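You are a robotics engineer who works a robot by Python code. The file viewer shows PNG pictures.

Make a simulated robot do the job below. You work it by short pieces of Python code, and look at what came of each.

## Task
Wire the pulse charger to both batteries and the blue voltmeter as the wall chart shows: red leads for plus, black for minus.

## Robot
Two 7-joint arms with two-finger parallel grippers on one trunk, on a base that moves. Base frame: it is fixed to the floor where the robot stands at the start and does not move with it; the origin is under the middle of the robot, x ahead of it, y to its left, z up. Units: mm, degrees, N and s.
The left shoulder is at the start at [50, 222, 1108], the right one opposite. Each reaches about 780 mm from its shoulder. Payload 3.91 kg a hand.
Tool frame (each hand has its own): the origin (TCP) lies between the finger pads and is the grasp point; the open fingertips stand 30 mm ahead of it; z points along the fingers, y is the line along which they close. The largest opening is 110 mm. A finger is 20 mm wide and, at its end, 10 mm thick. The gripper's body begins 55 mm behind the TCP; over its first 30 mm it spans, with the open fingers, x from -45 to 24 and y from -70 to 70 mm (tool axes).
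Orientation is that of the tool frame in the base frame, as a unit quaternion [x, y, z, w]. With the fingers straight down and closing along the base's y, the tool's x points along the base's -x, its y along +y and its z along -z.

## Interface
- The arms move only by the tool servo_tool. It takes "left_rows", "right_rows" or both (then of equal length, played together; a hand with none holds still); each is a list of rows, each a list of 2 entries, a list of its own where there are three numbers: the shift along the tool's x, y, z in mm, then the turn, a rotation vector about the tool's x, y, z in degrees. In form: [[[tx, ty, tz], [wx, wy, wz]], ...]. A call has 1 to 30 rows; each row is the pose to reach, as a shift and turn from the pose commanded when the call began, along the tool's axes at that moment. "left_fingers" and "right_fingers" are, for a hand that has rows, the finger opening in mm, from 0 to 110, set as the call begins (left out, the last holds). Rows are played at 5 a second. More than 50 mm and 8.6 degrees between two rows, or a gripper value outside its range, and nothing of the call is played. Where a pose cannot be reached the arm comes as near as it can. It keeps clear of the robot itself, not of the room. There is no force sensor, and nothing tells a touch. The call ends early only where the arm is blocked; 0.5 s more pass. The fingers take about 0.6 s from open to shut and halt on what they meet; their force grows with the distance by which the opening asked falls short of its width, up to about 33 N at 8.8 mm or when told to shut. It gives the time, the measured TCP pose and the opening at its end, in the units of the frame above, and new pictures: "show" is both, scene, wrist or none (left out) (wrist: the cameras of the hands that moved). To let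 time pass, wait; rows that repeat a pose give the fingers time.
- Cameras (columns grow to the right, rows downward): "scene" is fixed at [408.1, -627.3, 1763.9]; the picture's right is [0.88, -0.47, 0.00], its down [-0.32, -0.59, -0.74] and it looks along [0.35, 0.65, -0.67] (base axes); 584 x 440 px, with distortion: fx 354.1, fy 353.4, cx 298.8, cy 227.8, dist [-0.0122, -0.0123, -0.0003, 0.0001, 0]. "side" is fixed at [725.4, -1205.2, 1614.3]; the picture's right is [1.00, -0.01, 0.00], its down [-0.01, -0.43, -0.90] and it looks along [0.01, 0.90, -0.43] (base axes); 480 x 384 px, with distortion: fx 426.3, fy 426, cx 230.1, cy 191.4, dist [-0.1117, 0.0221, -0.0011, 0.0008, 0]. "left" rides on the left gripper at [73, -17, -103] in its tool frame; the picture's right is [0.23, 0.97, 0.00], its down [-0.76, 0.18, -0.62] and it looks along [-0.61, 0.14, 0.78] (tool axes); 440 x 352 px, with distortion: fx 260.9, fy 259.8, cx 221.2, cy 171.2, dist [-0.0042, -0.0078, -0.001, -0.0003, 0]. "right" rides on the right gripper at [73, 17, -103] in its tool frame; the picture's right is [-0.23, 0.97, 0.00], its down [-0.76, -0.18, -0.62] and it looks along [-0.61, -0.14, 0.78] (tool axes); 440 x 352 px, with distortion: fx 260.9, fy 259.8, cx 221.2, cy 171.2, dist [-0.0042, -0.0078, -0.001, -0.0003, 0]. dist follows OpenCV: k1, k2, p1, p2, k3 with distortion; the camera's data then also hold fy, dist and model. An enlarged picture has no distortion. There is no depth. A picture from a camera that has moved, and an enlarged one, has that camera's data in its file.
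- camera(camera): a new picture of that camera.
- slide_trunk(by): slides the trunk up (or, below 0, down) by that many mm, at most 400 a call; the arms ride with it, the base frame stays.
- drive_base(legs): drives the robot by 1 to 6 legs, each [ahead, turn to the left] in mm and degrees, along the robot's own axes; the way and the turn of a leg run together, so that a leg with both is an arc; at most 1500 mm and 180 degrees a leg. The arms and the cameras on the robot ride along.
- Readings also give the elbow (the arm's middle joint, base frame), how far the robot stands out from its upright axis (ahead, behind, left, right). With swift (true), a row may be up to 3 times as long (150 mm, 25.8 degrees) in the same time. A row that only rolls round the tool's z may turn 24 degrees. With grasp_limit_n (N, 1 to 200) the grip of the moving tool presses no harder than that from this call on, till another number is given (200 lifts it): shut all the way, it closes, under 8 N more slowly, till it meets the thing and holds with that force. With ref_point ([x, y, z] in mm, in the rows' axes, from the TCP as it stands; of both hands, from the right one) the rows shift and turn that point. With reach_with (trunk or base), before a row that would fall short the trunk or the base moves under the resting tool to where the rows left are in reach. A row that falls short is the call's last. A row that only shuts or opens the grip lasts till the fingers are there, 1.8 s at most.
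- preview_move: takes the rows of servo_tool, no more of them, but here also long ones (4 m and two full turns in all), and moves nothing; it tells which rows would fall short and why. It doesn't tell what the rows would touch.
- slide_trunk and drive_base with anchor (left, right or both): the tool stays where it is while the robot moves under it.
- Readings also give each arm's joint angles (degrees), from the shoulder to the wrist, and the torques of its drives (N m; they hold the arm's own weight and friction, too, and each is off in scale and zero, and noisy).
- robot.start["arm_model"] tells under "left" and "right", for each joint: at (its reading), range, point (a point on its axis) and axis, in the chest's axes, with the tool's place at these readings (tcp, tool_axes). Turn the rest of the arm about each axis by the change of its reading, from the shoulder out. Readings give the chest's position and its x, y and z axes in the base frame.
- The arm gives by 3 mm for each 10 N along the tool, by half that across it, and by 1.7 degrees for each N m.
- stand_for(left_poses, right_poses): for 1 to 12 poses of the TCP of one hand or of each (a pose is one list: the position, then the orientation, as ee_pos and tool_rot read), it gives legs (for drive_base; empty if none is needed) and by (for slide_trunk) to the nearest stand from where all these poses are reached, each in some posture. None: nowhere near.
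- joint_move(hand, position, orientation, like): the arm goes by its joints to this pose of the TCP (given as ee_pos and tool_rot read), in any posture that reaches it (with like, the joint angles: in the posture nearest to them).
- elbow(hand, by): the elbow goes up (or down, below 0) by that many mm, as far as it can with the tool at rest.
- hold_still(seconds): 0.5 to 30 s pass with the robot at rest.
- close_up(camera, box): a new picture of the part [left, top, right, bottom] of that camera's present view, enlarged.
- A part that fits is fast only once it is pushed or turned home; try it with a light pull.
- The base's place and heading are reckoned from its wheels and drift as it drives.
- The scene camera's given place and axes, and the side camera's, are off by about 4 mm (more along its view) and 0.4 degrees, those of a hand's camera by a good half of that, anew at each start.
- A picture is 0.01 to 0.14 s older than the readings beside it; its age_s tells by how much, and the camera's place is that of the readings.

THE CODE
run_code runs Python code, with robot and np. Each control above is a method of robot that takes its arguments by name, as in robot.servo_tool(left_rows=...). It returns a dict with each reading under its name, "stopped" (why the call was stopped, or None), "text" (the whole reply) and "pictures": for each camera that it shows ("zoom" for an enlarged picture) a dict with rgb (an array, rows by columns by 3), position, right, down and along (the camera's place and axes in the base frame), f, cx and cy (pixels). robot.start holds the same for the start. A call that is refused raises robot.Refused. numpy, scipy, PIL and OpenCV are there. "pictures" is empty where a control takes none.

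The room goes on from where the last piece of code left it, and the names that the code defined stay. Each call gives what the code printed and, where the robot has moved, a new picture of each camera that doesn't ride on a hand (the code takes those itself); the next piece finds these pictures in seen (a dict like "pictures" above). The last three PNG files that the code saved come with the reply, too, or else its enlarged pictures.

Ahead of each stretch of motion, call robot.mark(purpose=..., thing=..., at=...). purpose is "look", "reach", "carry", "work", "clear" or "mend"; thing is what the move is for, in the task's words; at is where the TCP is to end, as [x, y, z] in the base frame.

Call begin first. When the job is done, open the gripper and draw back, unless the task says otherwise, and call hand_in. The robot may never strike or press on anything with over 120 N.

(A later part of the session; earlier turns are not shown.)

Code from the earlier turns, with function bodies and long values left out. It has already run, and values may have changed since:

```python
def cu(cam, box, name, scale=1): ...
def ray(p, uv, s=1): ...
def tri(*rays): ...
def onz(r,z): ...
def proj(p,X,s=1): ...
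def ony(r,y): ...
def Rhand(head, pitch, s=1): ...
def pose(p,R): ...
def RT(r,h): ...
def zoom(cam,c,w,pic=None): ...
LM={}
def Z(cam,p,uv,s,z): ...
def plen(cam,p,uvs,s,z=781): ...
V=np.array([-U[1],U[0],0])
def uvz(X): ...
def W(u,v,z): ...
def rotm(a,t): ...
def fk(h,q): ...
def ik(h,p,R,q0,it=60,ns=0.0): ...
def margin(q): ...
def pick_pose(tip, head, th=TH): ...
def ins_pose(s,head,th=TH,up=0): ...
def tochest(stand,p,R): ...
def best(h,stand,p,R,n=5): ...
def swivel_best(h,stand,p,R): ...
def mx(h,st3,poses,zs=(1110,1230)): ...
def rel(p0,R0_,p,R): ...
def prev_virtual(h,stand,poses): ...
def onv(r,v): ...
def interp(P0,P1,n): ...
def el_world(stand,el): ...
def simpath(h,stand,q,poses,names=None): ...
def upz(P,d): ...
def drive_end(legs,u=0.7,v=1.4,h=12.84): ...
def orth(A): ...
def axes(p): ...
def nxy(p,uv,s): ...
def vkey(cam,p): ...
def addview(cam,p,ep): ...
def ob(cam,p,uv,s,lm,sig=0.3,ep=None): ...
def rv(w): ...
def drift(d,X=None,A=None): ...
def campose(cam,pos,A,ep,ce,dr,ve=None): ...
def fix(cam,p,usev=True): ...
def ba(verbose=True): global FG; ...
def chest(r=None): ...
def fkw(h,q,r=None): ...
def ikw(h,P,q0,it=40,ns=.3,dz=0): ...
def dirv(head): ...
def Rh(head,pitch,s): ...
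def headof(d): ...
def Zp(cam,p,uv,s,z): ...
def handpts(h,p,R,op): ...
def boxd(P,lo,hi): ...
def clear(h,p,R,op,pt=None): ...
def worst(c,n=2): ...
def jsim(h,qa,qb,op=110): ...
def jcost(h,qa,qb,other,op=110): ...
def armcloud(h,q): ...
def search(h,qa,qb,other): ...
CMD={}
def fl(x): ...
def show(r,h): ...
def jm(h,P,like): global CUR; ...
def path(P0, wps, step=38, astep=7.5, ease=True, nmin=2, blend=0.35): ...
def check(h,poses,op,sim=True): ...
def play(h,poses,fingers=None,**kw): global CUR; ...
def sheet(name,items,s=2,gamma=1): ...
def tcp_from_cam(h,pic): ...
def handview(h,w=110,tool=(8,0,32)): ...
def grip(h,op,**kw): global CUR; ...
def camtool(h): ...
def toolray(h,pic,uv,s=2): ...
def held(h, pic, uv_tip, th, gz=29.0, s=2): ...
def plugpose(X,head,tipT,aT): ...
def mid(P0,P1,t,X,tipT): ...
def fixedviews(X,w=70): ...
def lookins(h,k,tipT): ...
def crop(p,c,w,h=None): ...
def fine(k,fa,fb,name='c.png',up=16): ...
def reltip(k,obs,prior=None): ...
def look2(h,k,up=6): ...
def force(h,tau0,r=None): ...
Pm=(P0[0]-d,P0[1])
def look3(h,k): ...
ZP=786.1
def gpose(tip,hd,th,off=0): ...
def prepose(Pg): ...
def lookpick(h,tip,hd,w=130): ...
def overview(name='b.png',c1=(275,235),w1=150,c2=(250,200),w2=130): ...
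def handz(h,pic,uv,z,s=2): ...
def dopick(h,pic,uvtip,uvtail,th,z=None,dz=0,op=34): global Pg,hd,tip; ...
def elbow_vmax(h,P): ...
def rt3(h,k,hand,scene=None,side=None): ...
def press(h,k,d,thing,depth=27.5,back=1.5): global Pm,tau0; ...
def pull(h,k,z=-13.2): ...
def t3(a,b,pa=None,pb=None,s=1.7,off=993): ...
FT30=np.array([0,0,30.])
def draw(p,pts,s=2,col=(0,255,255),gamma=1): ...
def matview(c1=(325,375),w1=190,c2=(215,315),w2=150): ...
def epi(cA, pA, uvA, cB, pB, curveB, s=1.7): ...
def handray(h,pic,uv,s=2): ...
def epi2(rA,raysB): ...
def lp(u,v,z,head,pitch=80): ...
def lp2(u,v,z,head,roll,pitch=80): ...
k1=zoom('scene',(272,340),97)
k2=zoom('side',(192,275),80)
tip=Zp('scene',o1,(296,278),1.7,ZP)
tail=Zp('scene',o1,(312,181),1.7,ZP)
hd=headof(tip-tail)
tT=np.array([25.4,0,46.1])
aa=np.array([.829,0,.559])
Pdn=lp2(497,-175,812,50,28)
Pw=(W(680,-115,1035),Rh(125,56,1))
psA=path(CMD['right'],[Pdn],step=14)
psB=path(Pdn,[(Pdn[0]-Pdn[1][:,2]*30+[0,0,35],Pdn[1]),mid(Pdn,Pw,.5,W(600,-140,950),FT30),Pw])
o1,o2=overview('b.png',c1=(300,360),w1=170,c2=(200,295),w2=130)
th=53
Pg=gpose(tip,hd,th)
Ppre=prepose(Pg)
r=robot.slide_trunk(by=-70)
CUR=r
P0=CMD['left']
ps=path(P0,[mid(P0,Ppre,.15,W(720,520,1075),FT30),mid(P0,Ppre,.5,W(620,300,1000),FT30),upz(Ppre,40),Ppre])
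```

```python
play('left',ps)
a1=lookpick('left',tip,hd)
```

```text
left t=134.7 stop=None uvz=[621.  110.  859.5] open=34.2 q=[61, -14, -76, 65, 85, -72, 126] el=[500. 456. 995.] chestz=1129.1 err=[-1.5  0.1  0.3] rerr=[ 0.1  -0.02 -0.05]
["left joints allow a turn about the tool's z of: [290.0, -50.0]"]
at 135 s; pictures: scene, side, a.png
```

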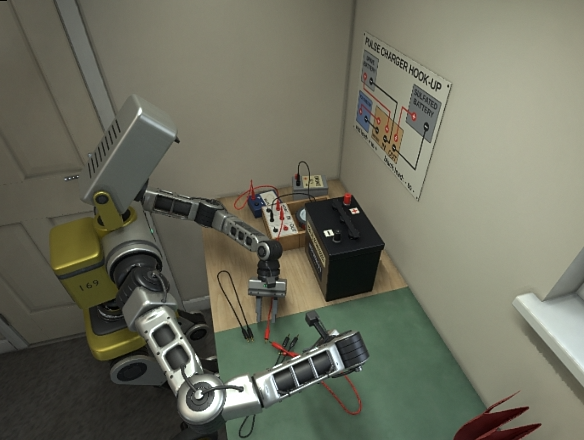

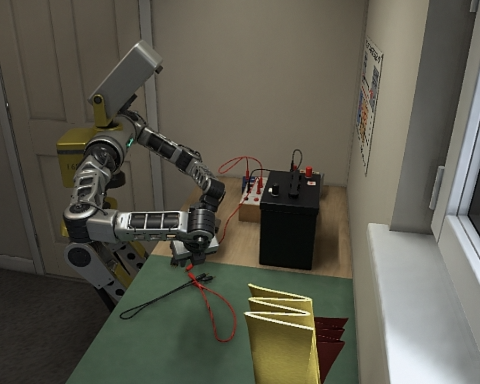

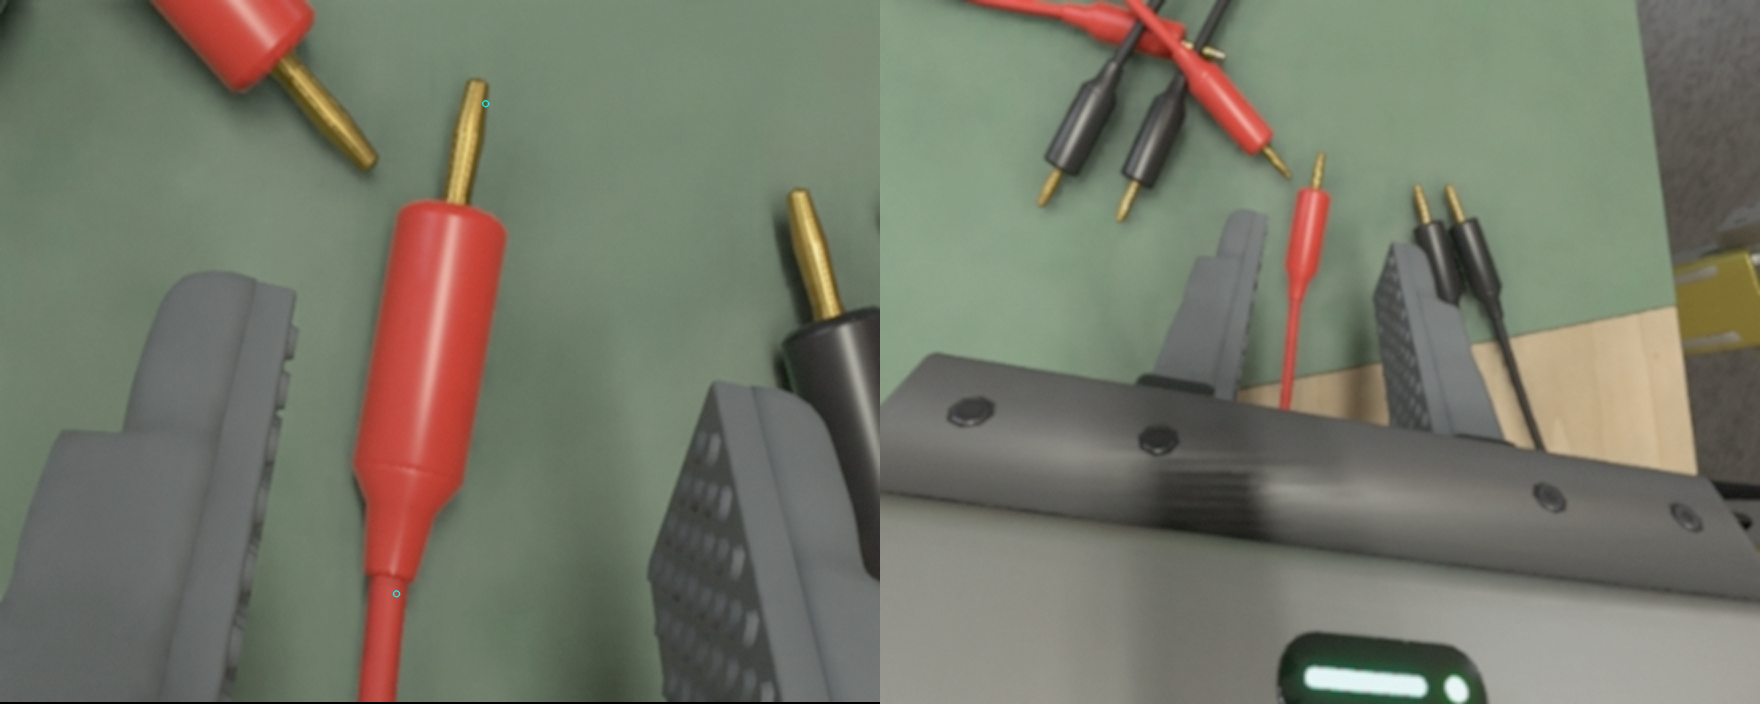

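```python
nb1=zoom('left',(145,58),150); nb1cmd=CMD['left']; nb2=zoom('left',(288,135),110)
a3=dopick('left',a1,(478,82),(389,577),th,dz=.3)
```

```text
tip [602.48  48.43 786.1 ] hd -109.8 len 57.5
n 5 clear [('table', 0), ('bat', 106), ('S-', 136), ('chg', 141)] margin 6 e 0.0 q [59.0, -17.0, -82.0, 56.0, 87.0, -66.0, 121.0] | every row is in reach
left t=136.1 stop=None uvz=[616.9  93.2 810.6] open=34.2 q=[57, -17, -80, 56, 84, -67, 121] el=[487. 435. 980.] chestz=1130.8 err=[-1.8 -0.3  1.5] rerr=[ 0.12 -0.15 -0.1 ]
["left joints allow a turn about the tool's z of: [290.0, -50.0]"]
left t=136.7 stop=None uvz=[616.8  93.3 810.6] open=11.3 q=[57, -17, -80, 57, 84, -67, 121] el=[489. 436. 980.] chestz=1130.8 err=[-2.  -0.2  1.5] rerr=[-0.01 -0.06  0.16]
["left joints allow a turn about the tool's z of: [290.0, -50.0]"]
at 137 s; pictures: scene, side, a.png
```

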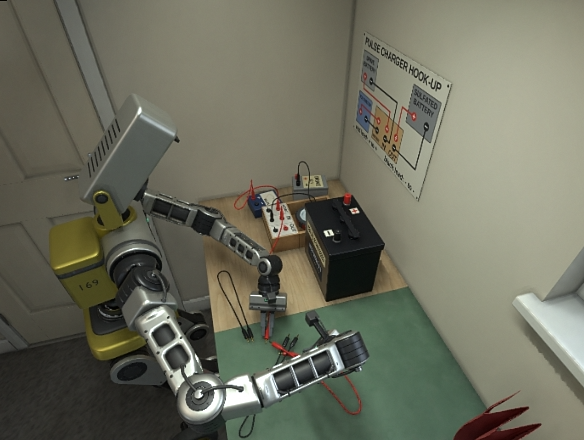

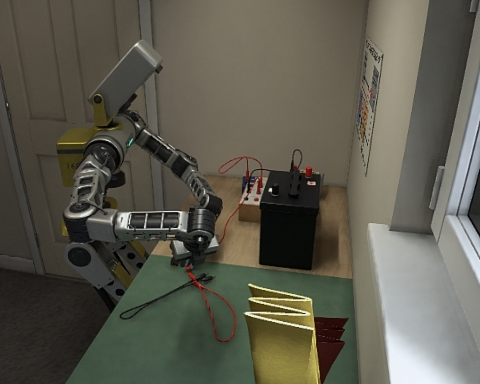

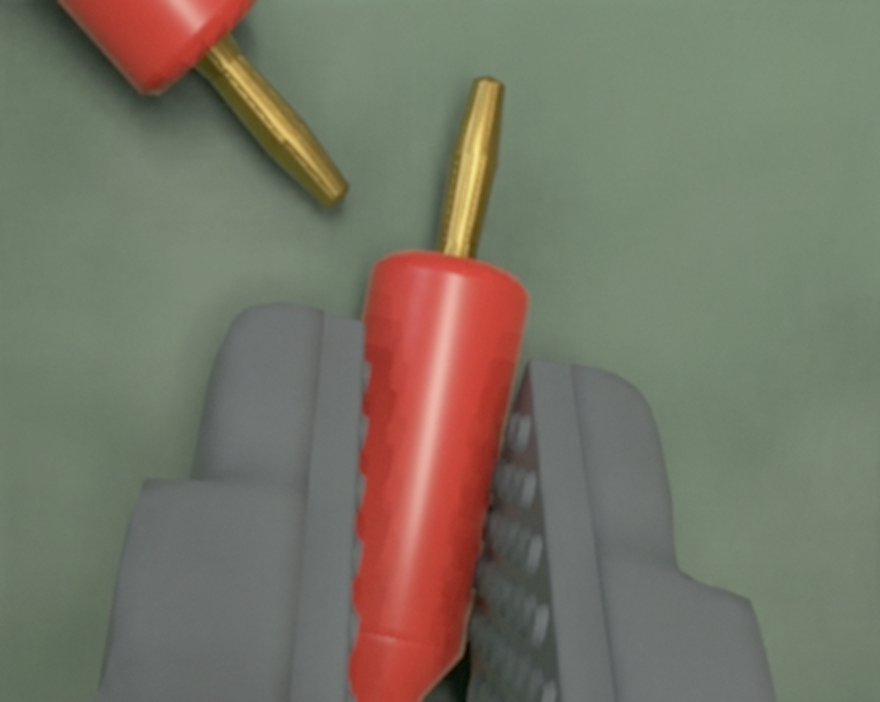

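```python
tipT,aT=held('left',a3,(488,81),th); print(tipT)
P0=CMD['left']; hdg=14
Ph=plugpose(LM['D+']+[0,0,12],hdg,tipT,aT)
Pab=plugpose(W(880,742,1035),hdg,tipT,aT)
ps=path(P0,[(P0[0]+V*15+[0,0,70],P0[1]),mid(P0,Ph,.45,W(630,300,980),tipT),mid(P0,Ph,.85,W(730,530,1065),tipT),mid(P0,Ph,1,W(835,700,1070),tipT),Pab])
ps2=path(Pab,[upz(Ph,40),Ph],step=30)
check('left',ps+ps2,12); print(max(elbow_vmax('left',P) for P in ps+ps2))
```

```text
[24.07 -0.02 47.14]
n 30 clear [('table', 19), ('wall', 33), ('drv', 34), ('chg', 100)] margin 7 e 0.0 q [83.0, 38.0, -88.0, 55.0, 63.0, -36.0, 31.0] | every row is in reach
731.3582706478533
at 137 s; pictures: scene, side
```

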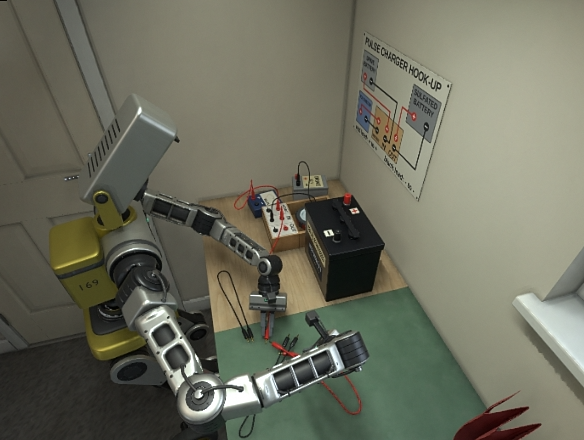

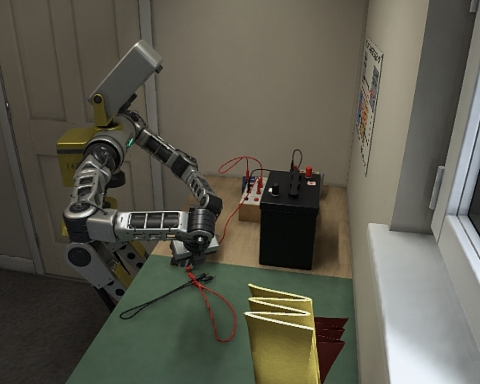

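```python
robot.mark(purpose='carry',thing='red lead to drive battery plus',at=fl(Ph[0]))
play('left',ps)
o1,o2=overview(c1=(280,185),w1=170,c2=(255,160),w2=140)
```

```text
left t=142.0 stop=None uvz=[ 857.9  736.  1081.8] open=11.3 q=[90, 39, -75, 59, 62, -53, 25] el=[ 432.  708. 1138.] chestz=1132.3 err=[ 0.4 -0.5 -0.8] rerr=[-0.15 -0.01  0.17]
["left joints allow a turn about the tool's z of: [200.0, -210.0]"]
at 142 s; pictures: scene, side, b.png
```

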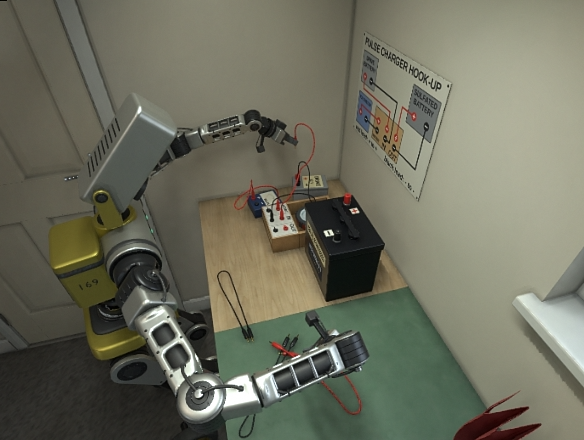

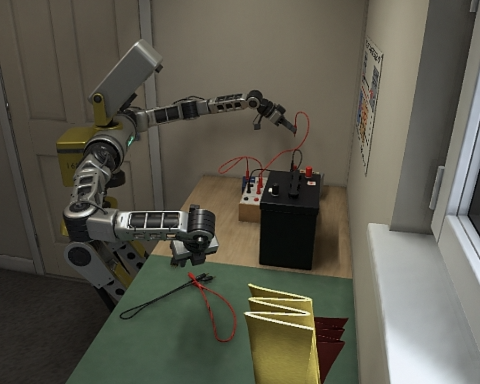

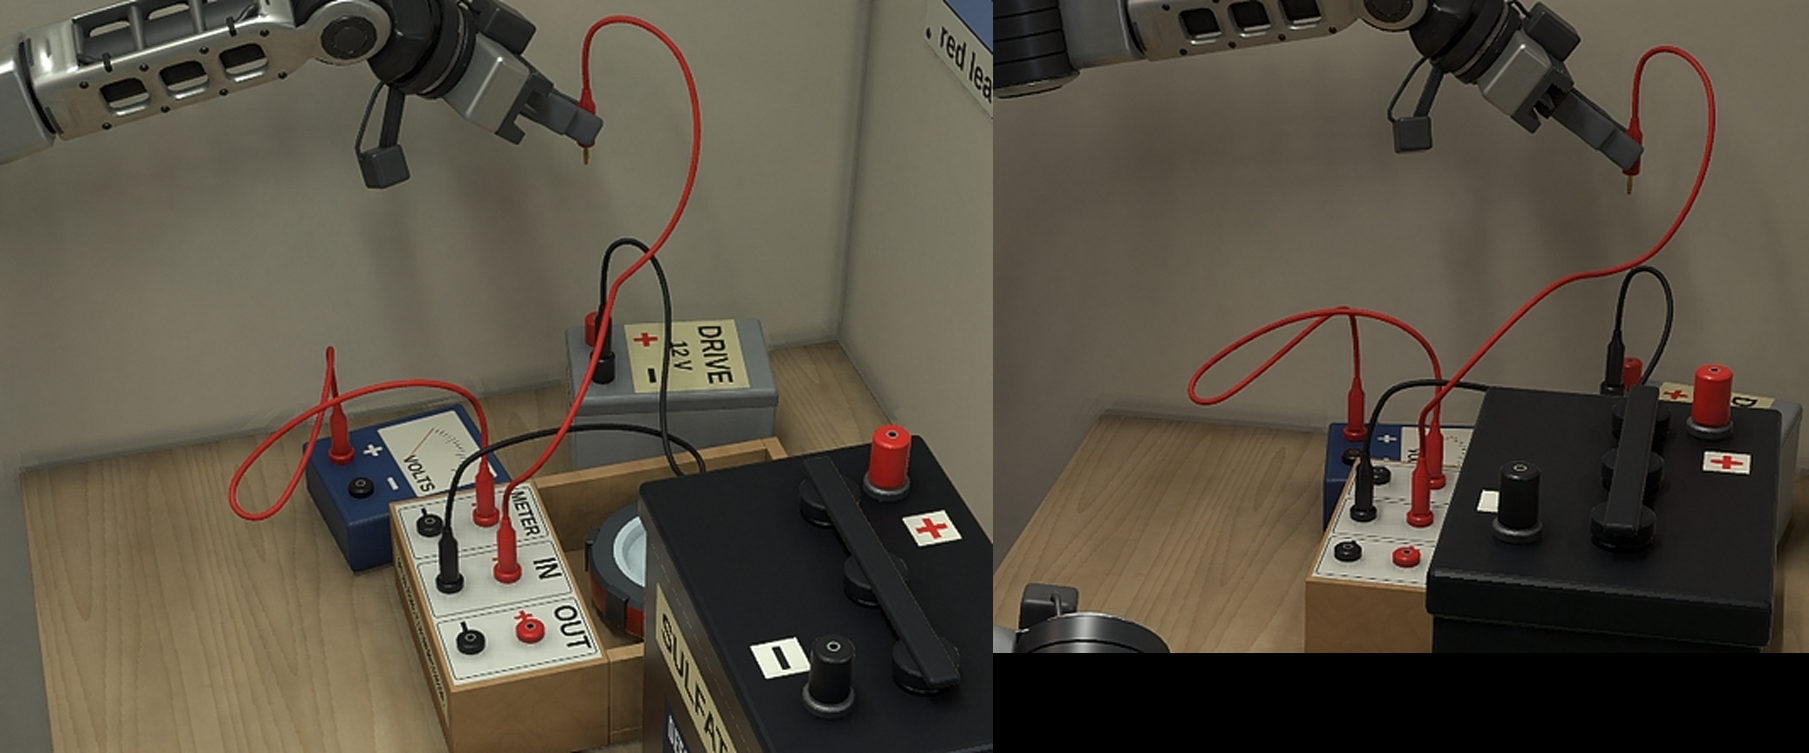

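```python
play('left',ps2)
hz,ca,cb=look2('left','D+',10); o1,o2=overview(c1=(290,185),w1=130,c2=(270,160),w2=110)
```

```text
left t=143.6 stop=None uvz=[865.6 739.8 963.1] open=11.3 q=[80, 38, -80, 56, 59, -39, 29] el=[ 430.  702. 1087.] chestz=1126.2 err=[-1.9 -0.5  0.1] rerr=[-0.08 -0.1  -0.19]
["left joints allow a turn about the tool's z of: [210.0, -230.0]"]
torques [20.68, -0.34, 4.42, 1.3, -0.07, 0.47, -0.07]
at 144 s; pictures: scene, side, a.png, b.png
```

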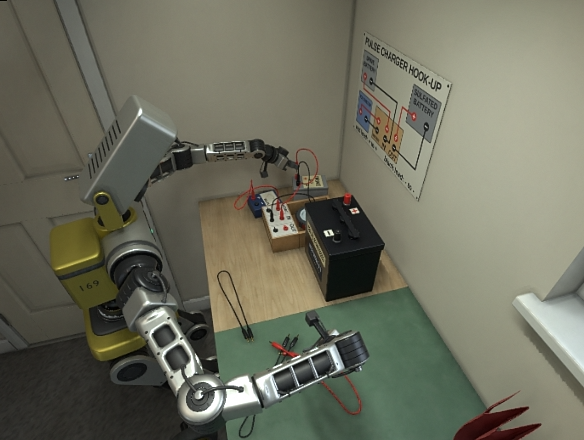

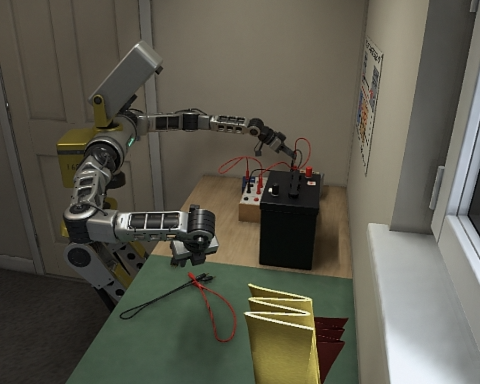

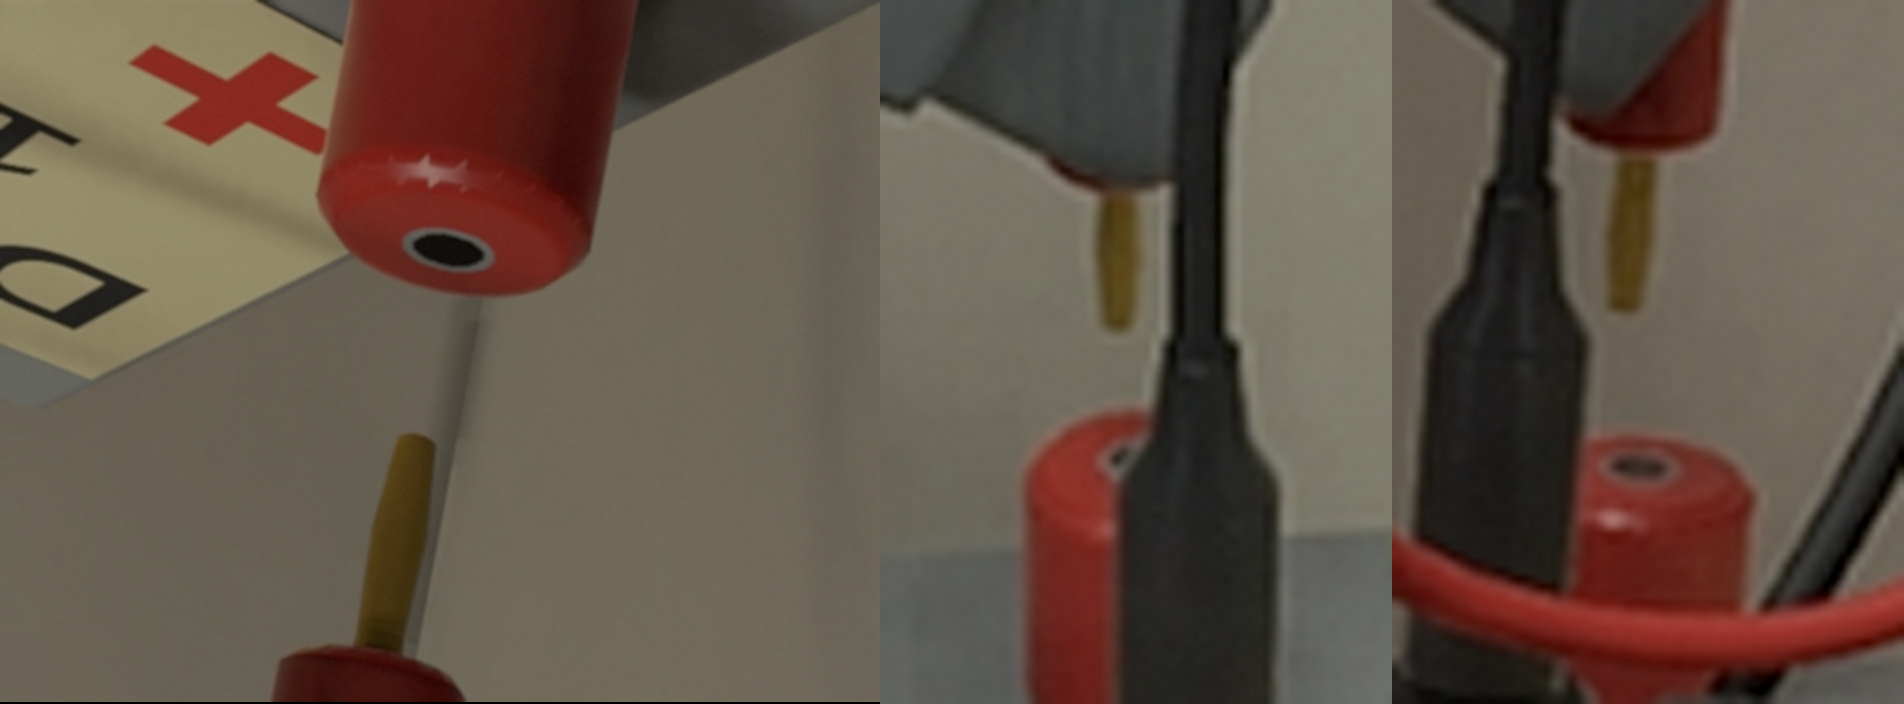

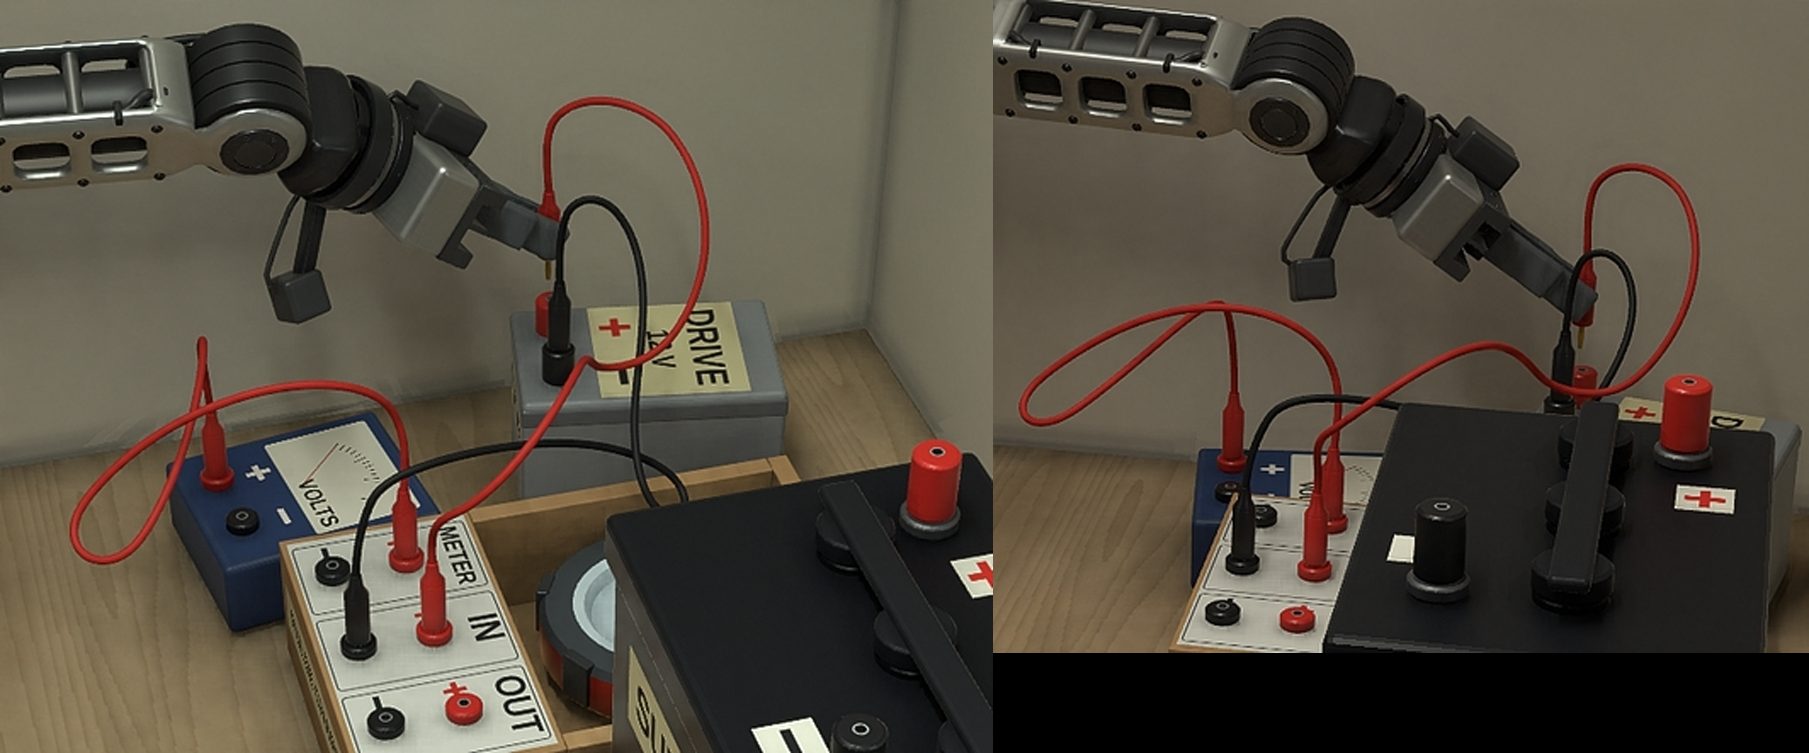

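```python
d=rt3('left','D+',((417,439),(448,249)),((1117,325),(1141,460)),((1625,306),(1640,467)))
if np.linalg.norm(d[:2])<3:
    press('left','D+',d,'red plug into drive battery plus',depth=30.5); hz=look3('left','D+')
```

```text
by kinematics [ 0.  0. 12.] tipT now [24.13 -0.03 47.19]
tip-socket uvz [-2.05 -0.42 13.58] res [0.02, 0.22, 0.33]
left t=145.9 stop=None uvz=[866.9 739.  934.7] open=11.3 q=[76, 37, -80, 54, 56, -34, 30] el=[ 433.  699. 1071.] chestz=1126.1 err=[-1.2 -1.3 15.7] rerr=[ 0.07 -1.38 -0.13]
["left joints allow a turn about the tool's z of: [220.0, -250.0]"]
F [-3.74 -1.14 20.58]
at 146 s; pictures: scene, side, a.png
```

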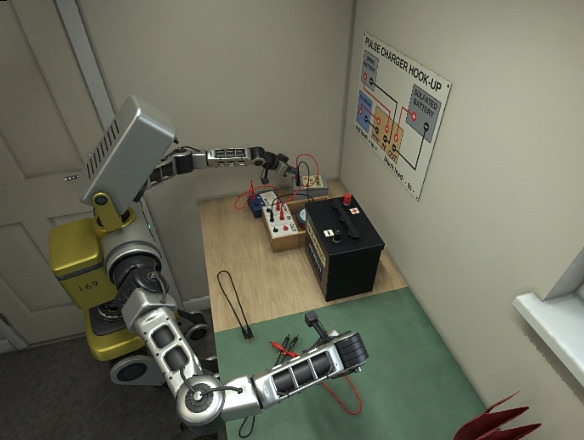

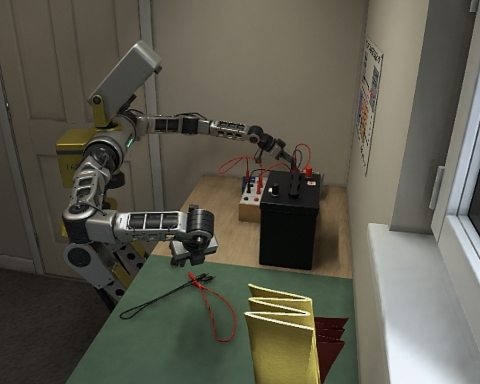

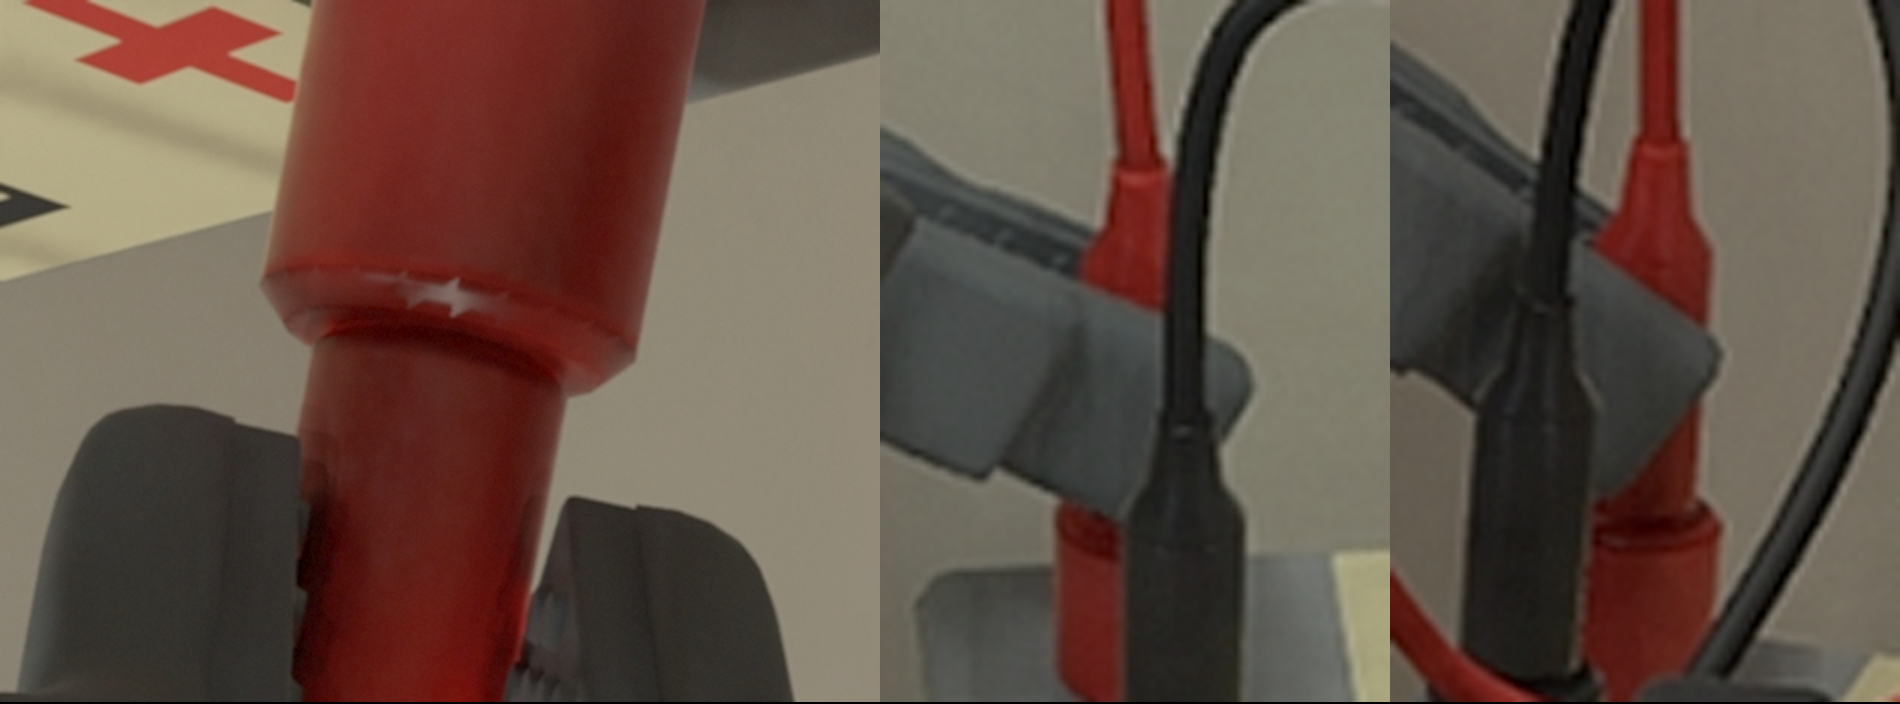

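```python
hz=pull('left','D+',-12.8)
so=ba(False)
k1=zoom('scene',(245,318),97); k2=zoom('side',(180,250),80)
ck=crop(k1,(300,290),220,200)
sheet('b.png',[('scene',ck,[])],s=4,gamma=.7)
o1,o2=overview('c.png',c1=(270,205),w1=140,c2=(250,175),w2=120)
```

```text
left t=146.7 stop=None uvz=[868.5 740.  934.2] open=11.3 q=[77, 36, -79, 53, 58, -36, 28] el=[ 432.  698. 1073.] chestz=1126.2 err=[-1.1 -0.7 -2.5] rerr=[-0.16  0.25 -0.19]
["left joints allow a turn about the tool's z of: [210.0, -240.0]"]
F [-0.51 -1.88 -3.27]
at 147 s; pictures: scene, side, a.png, b.png, c.png
```

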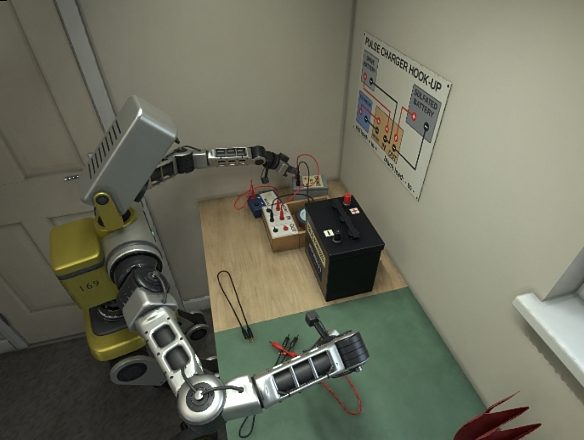

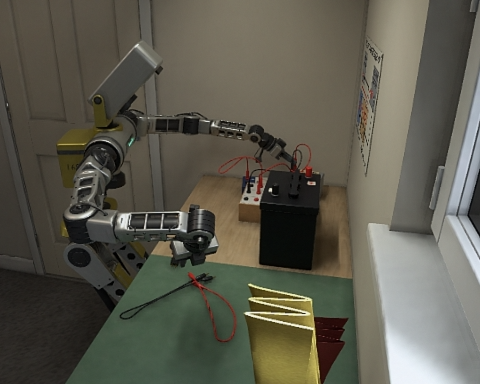

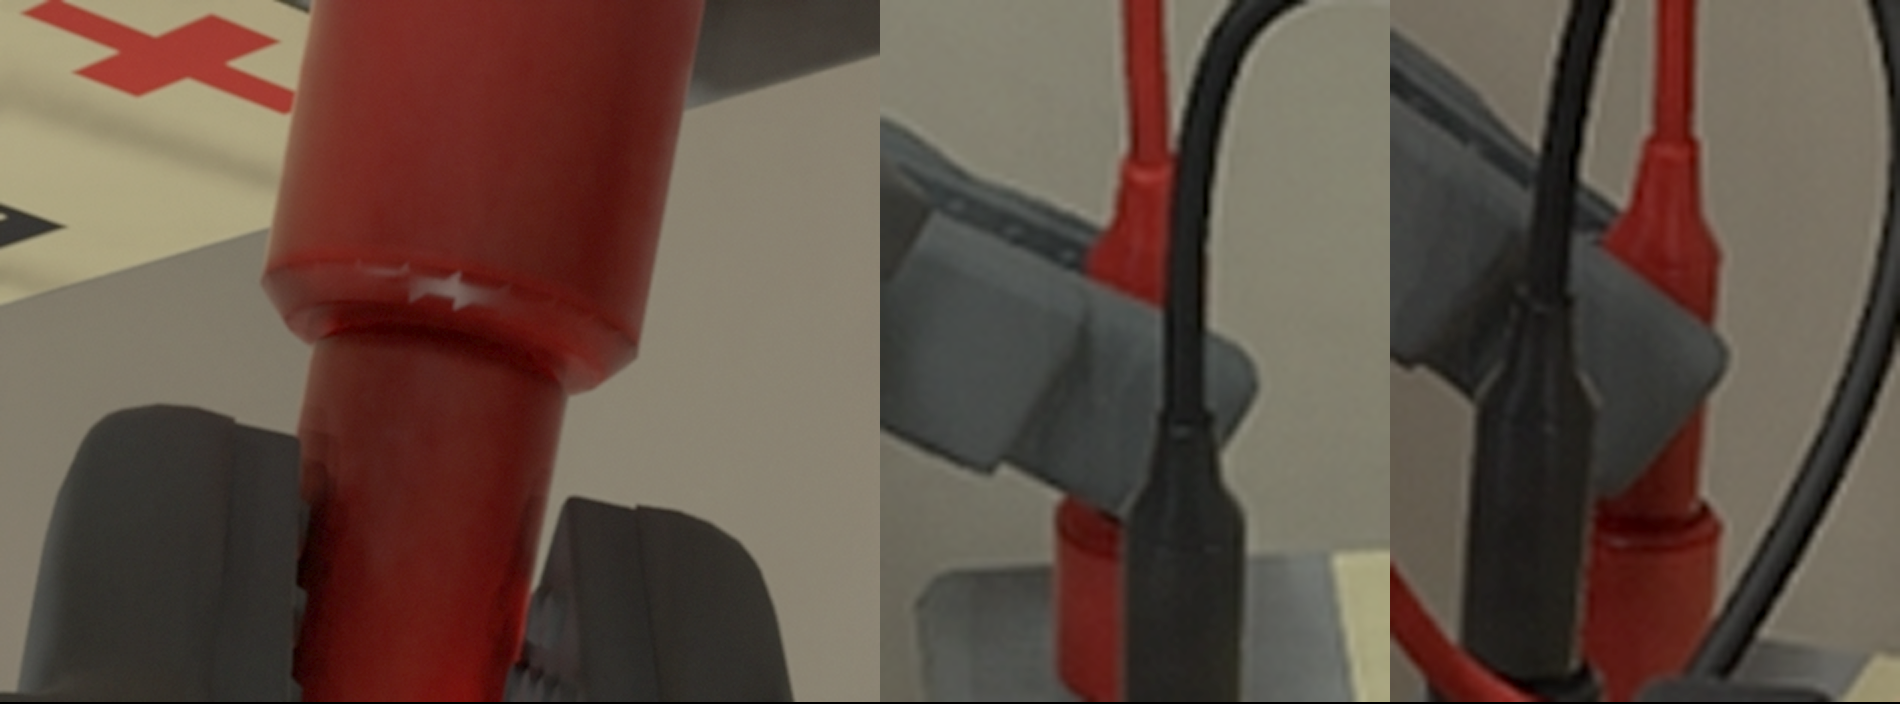

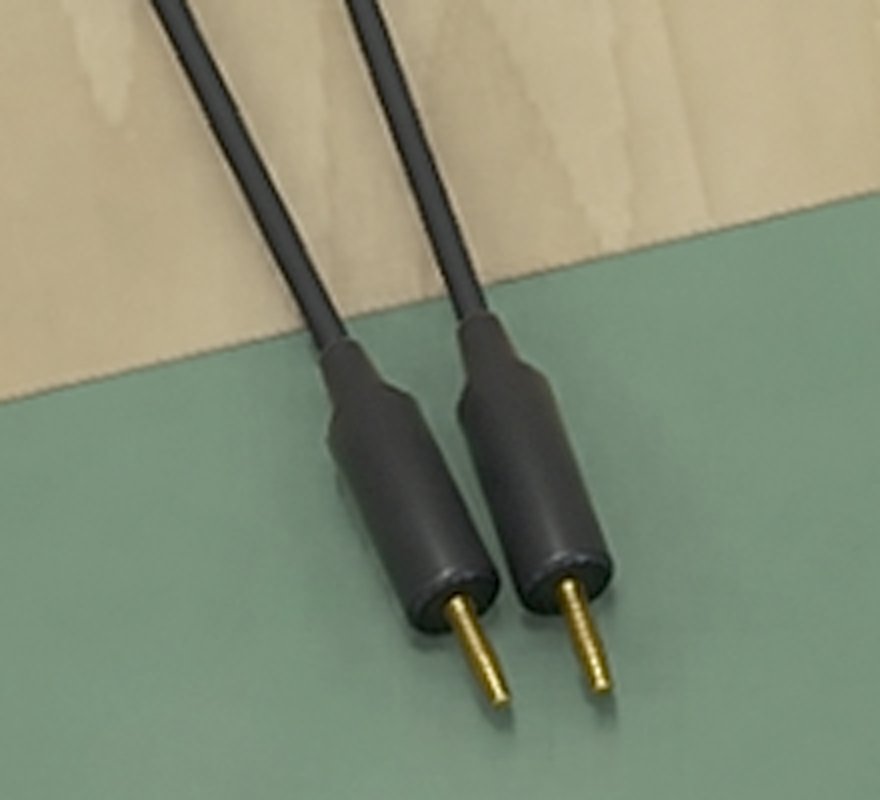

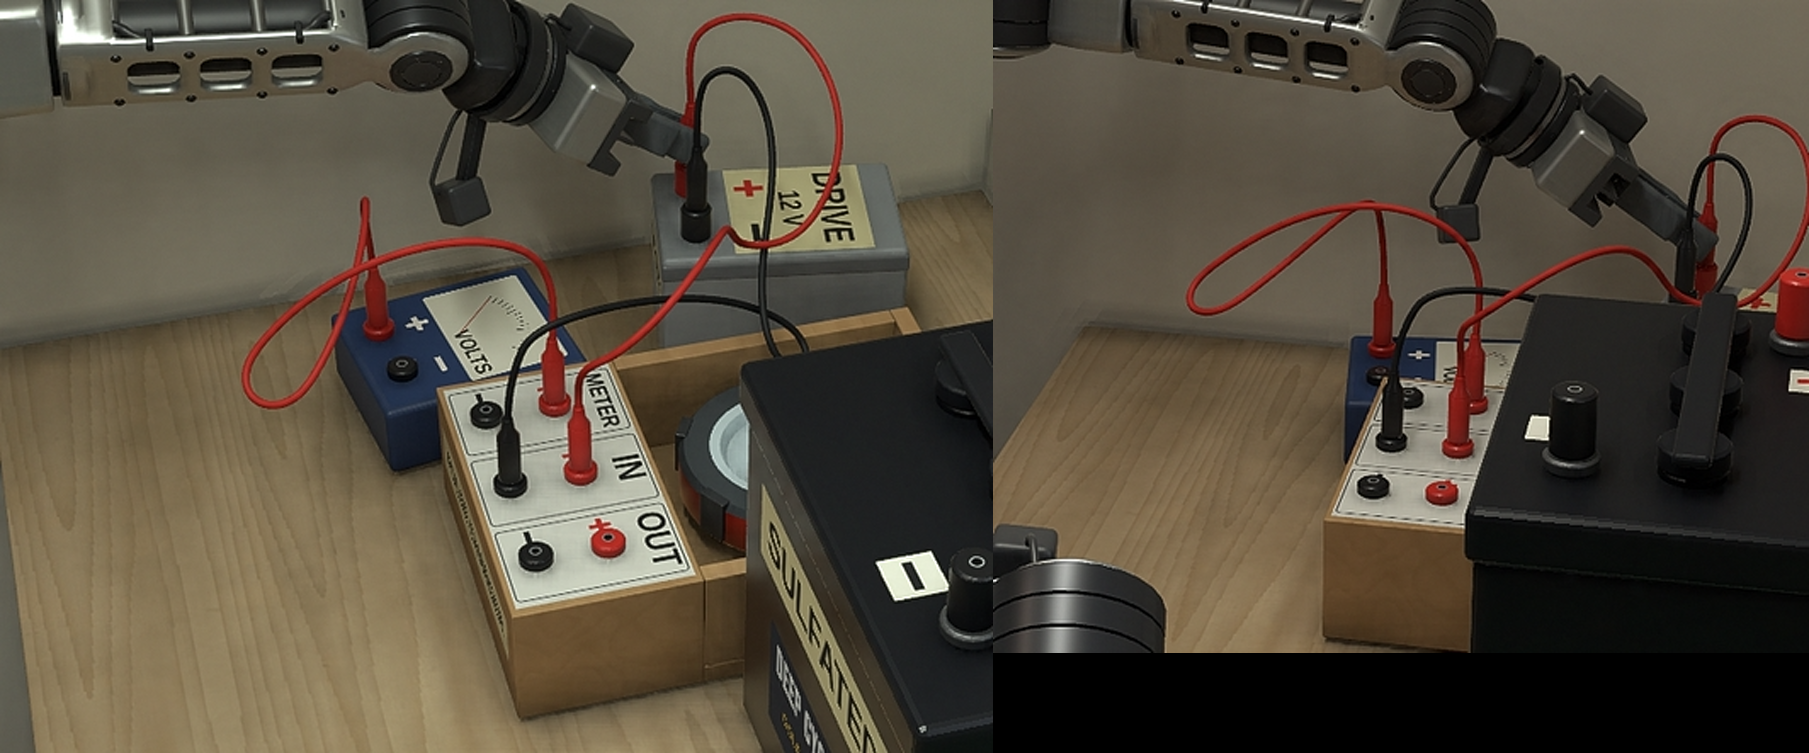

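```python
tip=Zp('scene',ck,(503,703),4,ZP); tail=Zp('scene',ck,(336,345),4,ZP); hd=headof(tip-tail); print(uvz(tip),hd,np.linalg.norm(tip-tail))
tipb=Zp('scene',ck,(603,690),4,ZP); tailb=Zp('scene',ck,(475,318),4,ZP); print(uvz(tipb),uvz(tailb),np.linalg.norm(tail-tailb))
th=56; Pg=gpose(tip,hd,th); Ppre=(Pg[0]-dirv(hd)*22+[0,0,45],Pg[1])
P0=(Pm[0]+[0,0,-15],Pm[1]); hv=dirv(14)
Pup=(P0[0]-hv*42+[0,0,115],P0[1])
ps=path(P0,[(P0[0]-hv*24+[0,0,18],P0[1]),Pup,mid(P0,Ppre,.15,W(740,590,1075),FT30),mid(P0,Ppre,.5,W(600,340,1010),FT30),upz(Ppre,45),Ppre]); ok=check('left',ps+[Pg],26)
em=max(elbow_vmax('left',P) for P in ps); print(em)
```

```text
[552.74  69.02 786.1 ] -77.53196521095744 58.53260299394503
[565.3   67.47 786.1 ] [558.39 125.38 786.1 ] 18.301268607411696
n 27 clear [('table', 0), ('drv', 18), ('wall', 35), ('chg', 86)] margin 0 e 18.8 q [18.0, -13.0, -60.0, 97.0, 24.0, -86.0, 156.0] | every row is in reach
740.7324664784248
at 147 s; pictures: scene, side
```

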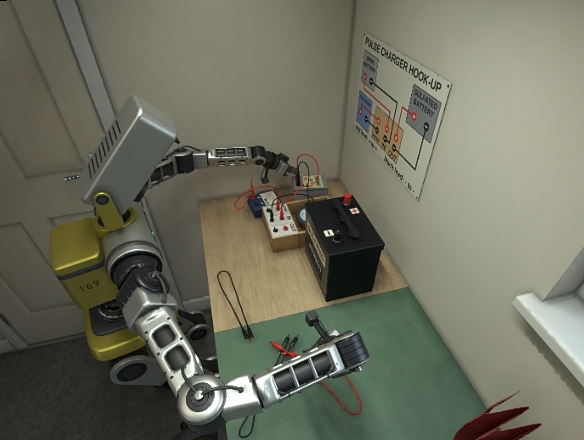

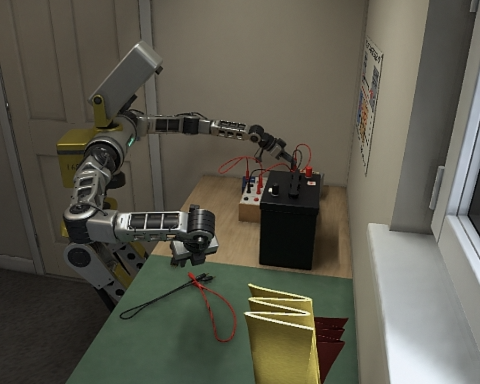

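```python
print(uvz(CMD['left'][0]), uvz(Pm[0]), len(ps))
for p in ps: print(np.round(uvz(p[0])), end=' ')
```

```text
[869.55 740.69 936.67] [869.55 740.69 949.47] 26
[855. 737. 948.] [841. 734. 982.] [ 834.  731. 1019.] [ 820.  717. 1049.] [ 799.  690. 1063.] [ 777.  661. 1072.] [ 756.  632. 1082.] [ 734.  603. 1090.] [ 714.  572. 1092.] [ 696.  540. 1086.] [ 679.  508. 1078.] [ 662.  476. 1071.] [ 645.  443. 1063.] [ 627.  411. 1055.] [ 610.  379. 1047.] [ 594.  347. 1037.] [ 584.  317. 1022.] [ 577.  292. 1005.] [571. 266. 988.] [564. 240. 970.] [558. 215. 953.] [551. 189. 936.] [545. 163. 919.] [539. 142. 891.] [538. 136. 866.] [538. 136. 855.]
at 147 s; pictures: none, as the robot has not moved
```

```python
print(CUR['left_joint angles'])
print([ (j['range']) for j in robot.start['arm_model']['left']['joints']] if 'joints' in robot.start['arm_model']['left'] else robot.start['arm_model']['left'])
q=np.array(CUR['left_joint angles'],float)
for P in ps:
    q,e,pt=ikw('left',P,q,10,.15); print(q.round(), round(e,1), int(margin(q)), uvz(P[0]).round(), round(elbow_vmax('left',P)))
o1,o2=overview()
print(uvz(tip),hd,th)
```

```text
[76.9, 36.4, -79.4, 53.4, 57.9, -36.3, 28.1]
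{'at': [113.91, 32.42, -87.76, 102.62, -66.76, 99.87, -107.25], 'range': [[-66.0, 170.0], [-23.0, 147.0], [-147.0, 147.0], [2.0, 144.0], [-164.0, 164.0], [-115.0, 115.0], [-172.0, 172.0]], 'point': [[50.0, 157.8, 0.0], [50.0, 222.2, 0.0], [118.9, 270.1, 30.5], [289.2, 364.9, 106.9], [333.4, 285.0, 130.5], [390.9, 100.9, 164.2], [390.9, 100.9, 109.2]], 'axis': [[0.0, -1.0, 0.0], [-0.4052, 0.0, 0.9142], [-0.7718, -0.5361, -0.3421], [0.4241, -0.033, -0.905], [-0.2939, 0.9403, -0.172], [0.9545, 0.2984, 0.0004], [-0.0005, 0.0004, 1.0]], 'slides': [False, False, False, False, False, False, False], 'tcp': [391.0, 100.8, -25.8], 'tool_axes': [[-1.0, -0.0018, -0.0005], [-0.0018, 1.0, -0.0004], [0.0005, -0.0004, -1.0]]}
[ 77.  40. -79.  61.  55. -39.  33.] 0.0 59 [855. 737. 948.] 713
[ 80.  44. -78.  68.  55. -44.  34.] 0.0 65 [841. 734. 982.] 725
[ 83.  46. -77.  71.  57. -49.  34.] 0.0 66 [ 834.  731. 1019.] 730
[ 86.  47. -76.  77.  57. -55.  37.] 0.0 59 [ 820.  717. 1049.] 735
[ 88.  49. -76.  85.  56. -62.  44.] 0.0 52 [ 799.  690. 1063.] 739
[ 89.  49. -75.  92.  57. -69.  52.] 0.0 46 [ 777.  661. 1072.] 741
[ 91.  49. -75.  98.  58. -75.  59.] 0.0 39 [ 756.  632. 1082.] 740
[ 93.  48. -74. 103.  60. -82.  66.] 0.0 33 [ 734.  603. 1090.] 738
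[ 94.  47. -74. 107.  62. -87.  75.] 0.0 28 [ 714.  572. 1092.] 733
[ 95.  44. -75. 111.  65. -91.  84.] 0.0 24 [ 696.  540. 1086.] 725
[ 97.  41. -76. 113.  68. -93.  94.] 0.0 21 [ 679.  508. 1078.] 715
[ 98.  37. -78. 115.  72. -95. 104.] 0.0 20 [ 662.  476. 1071.] 703
[100.  34. -79. 117.  76. -95. 114.] 0.0 19 [ 645.  443. 1063.] 688
[101.  30. -81. 118.  79. -95. 124.] 0.0 20 [ 627.  411. 1055.] 672
[102.  26. -82. 119.  83. -93. 134.] 0.0 21 [ 610.  379. 1047.] 655
[102.  21. -83. 119.  85. -91. 144.] 0.0 24 [ 594.  347. 1037.] 635
[101.  17. -84. 118.  86. -88. 152.] 0.0 19 [ 584.  317. 1022.] 618
[ 98.  14. -85. 117.  85. -84. 160.] 0.0 12 [ 577.  292. 1005.] 605
[ 95.  12. -86. 116.  83. -81. 166.] 0.0 5 [571. 266. 988.] 593
[ 90.   9. -85. 115.  80. -79. 172.] 3.2 0 [564. 240. 970.] 580
[ 79.   6. -80. 113.  73. -82. 172.] 18.8 0 [558. 215. 953.] 568
[ 61.   0. -71. 112.  60. -91. 172.] 17.1 0 [551. 189. 936.] 555
[ 45.  -6. -64. 110.  47. -97. 172.] 4.5 0 [545. 163. 919.] 543
[ 33.  -9. -62. 108.  38. -95. 170.] 0.0 1 [539. 142. 891.] 531
[ 26. -10. -61. 106.  32. -93. 165.] 0.0 6 [538. 136. 866.] 528
[ 22. -11. -59. 105.  29. -93. 161.] 0.0 10 [538. 136. 855.] 528
[552.74  69.02 786.1 ] -77.53196521095744 56
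at 147 s; pictures: b.png
```

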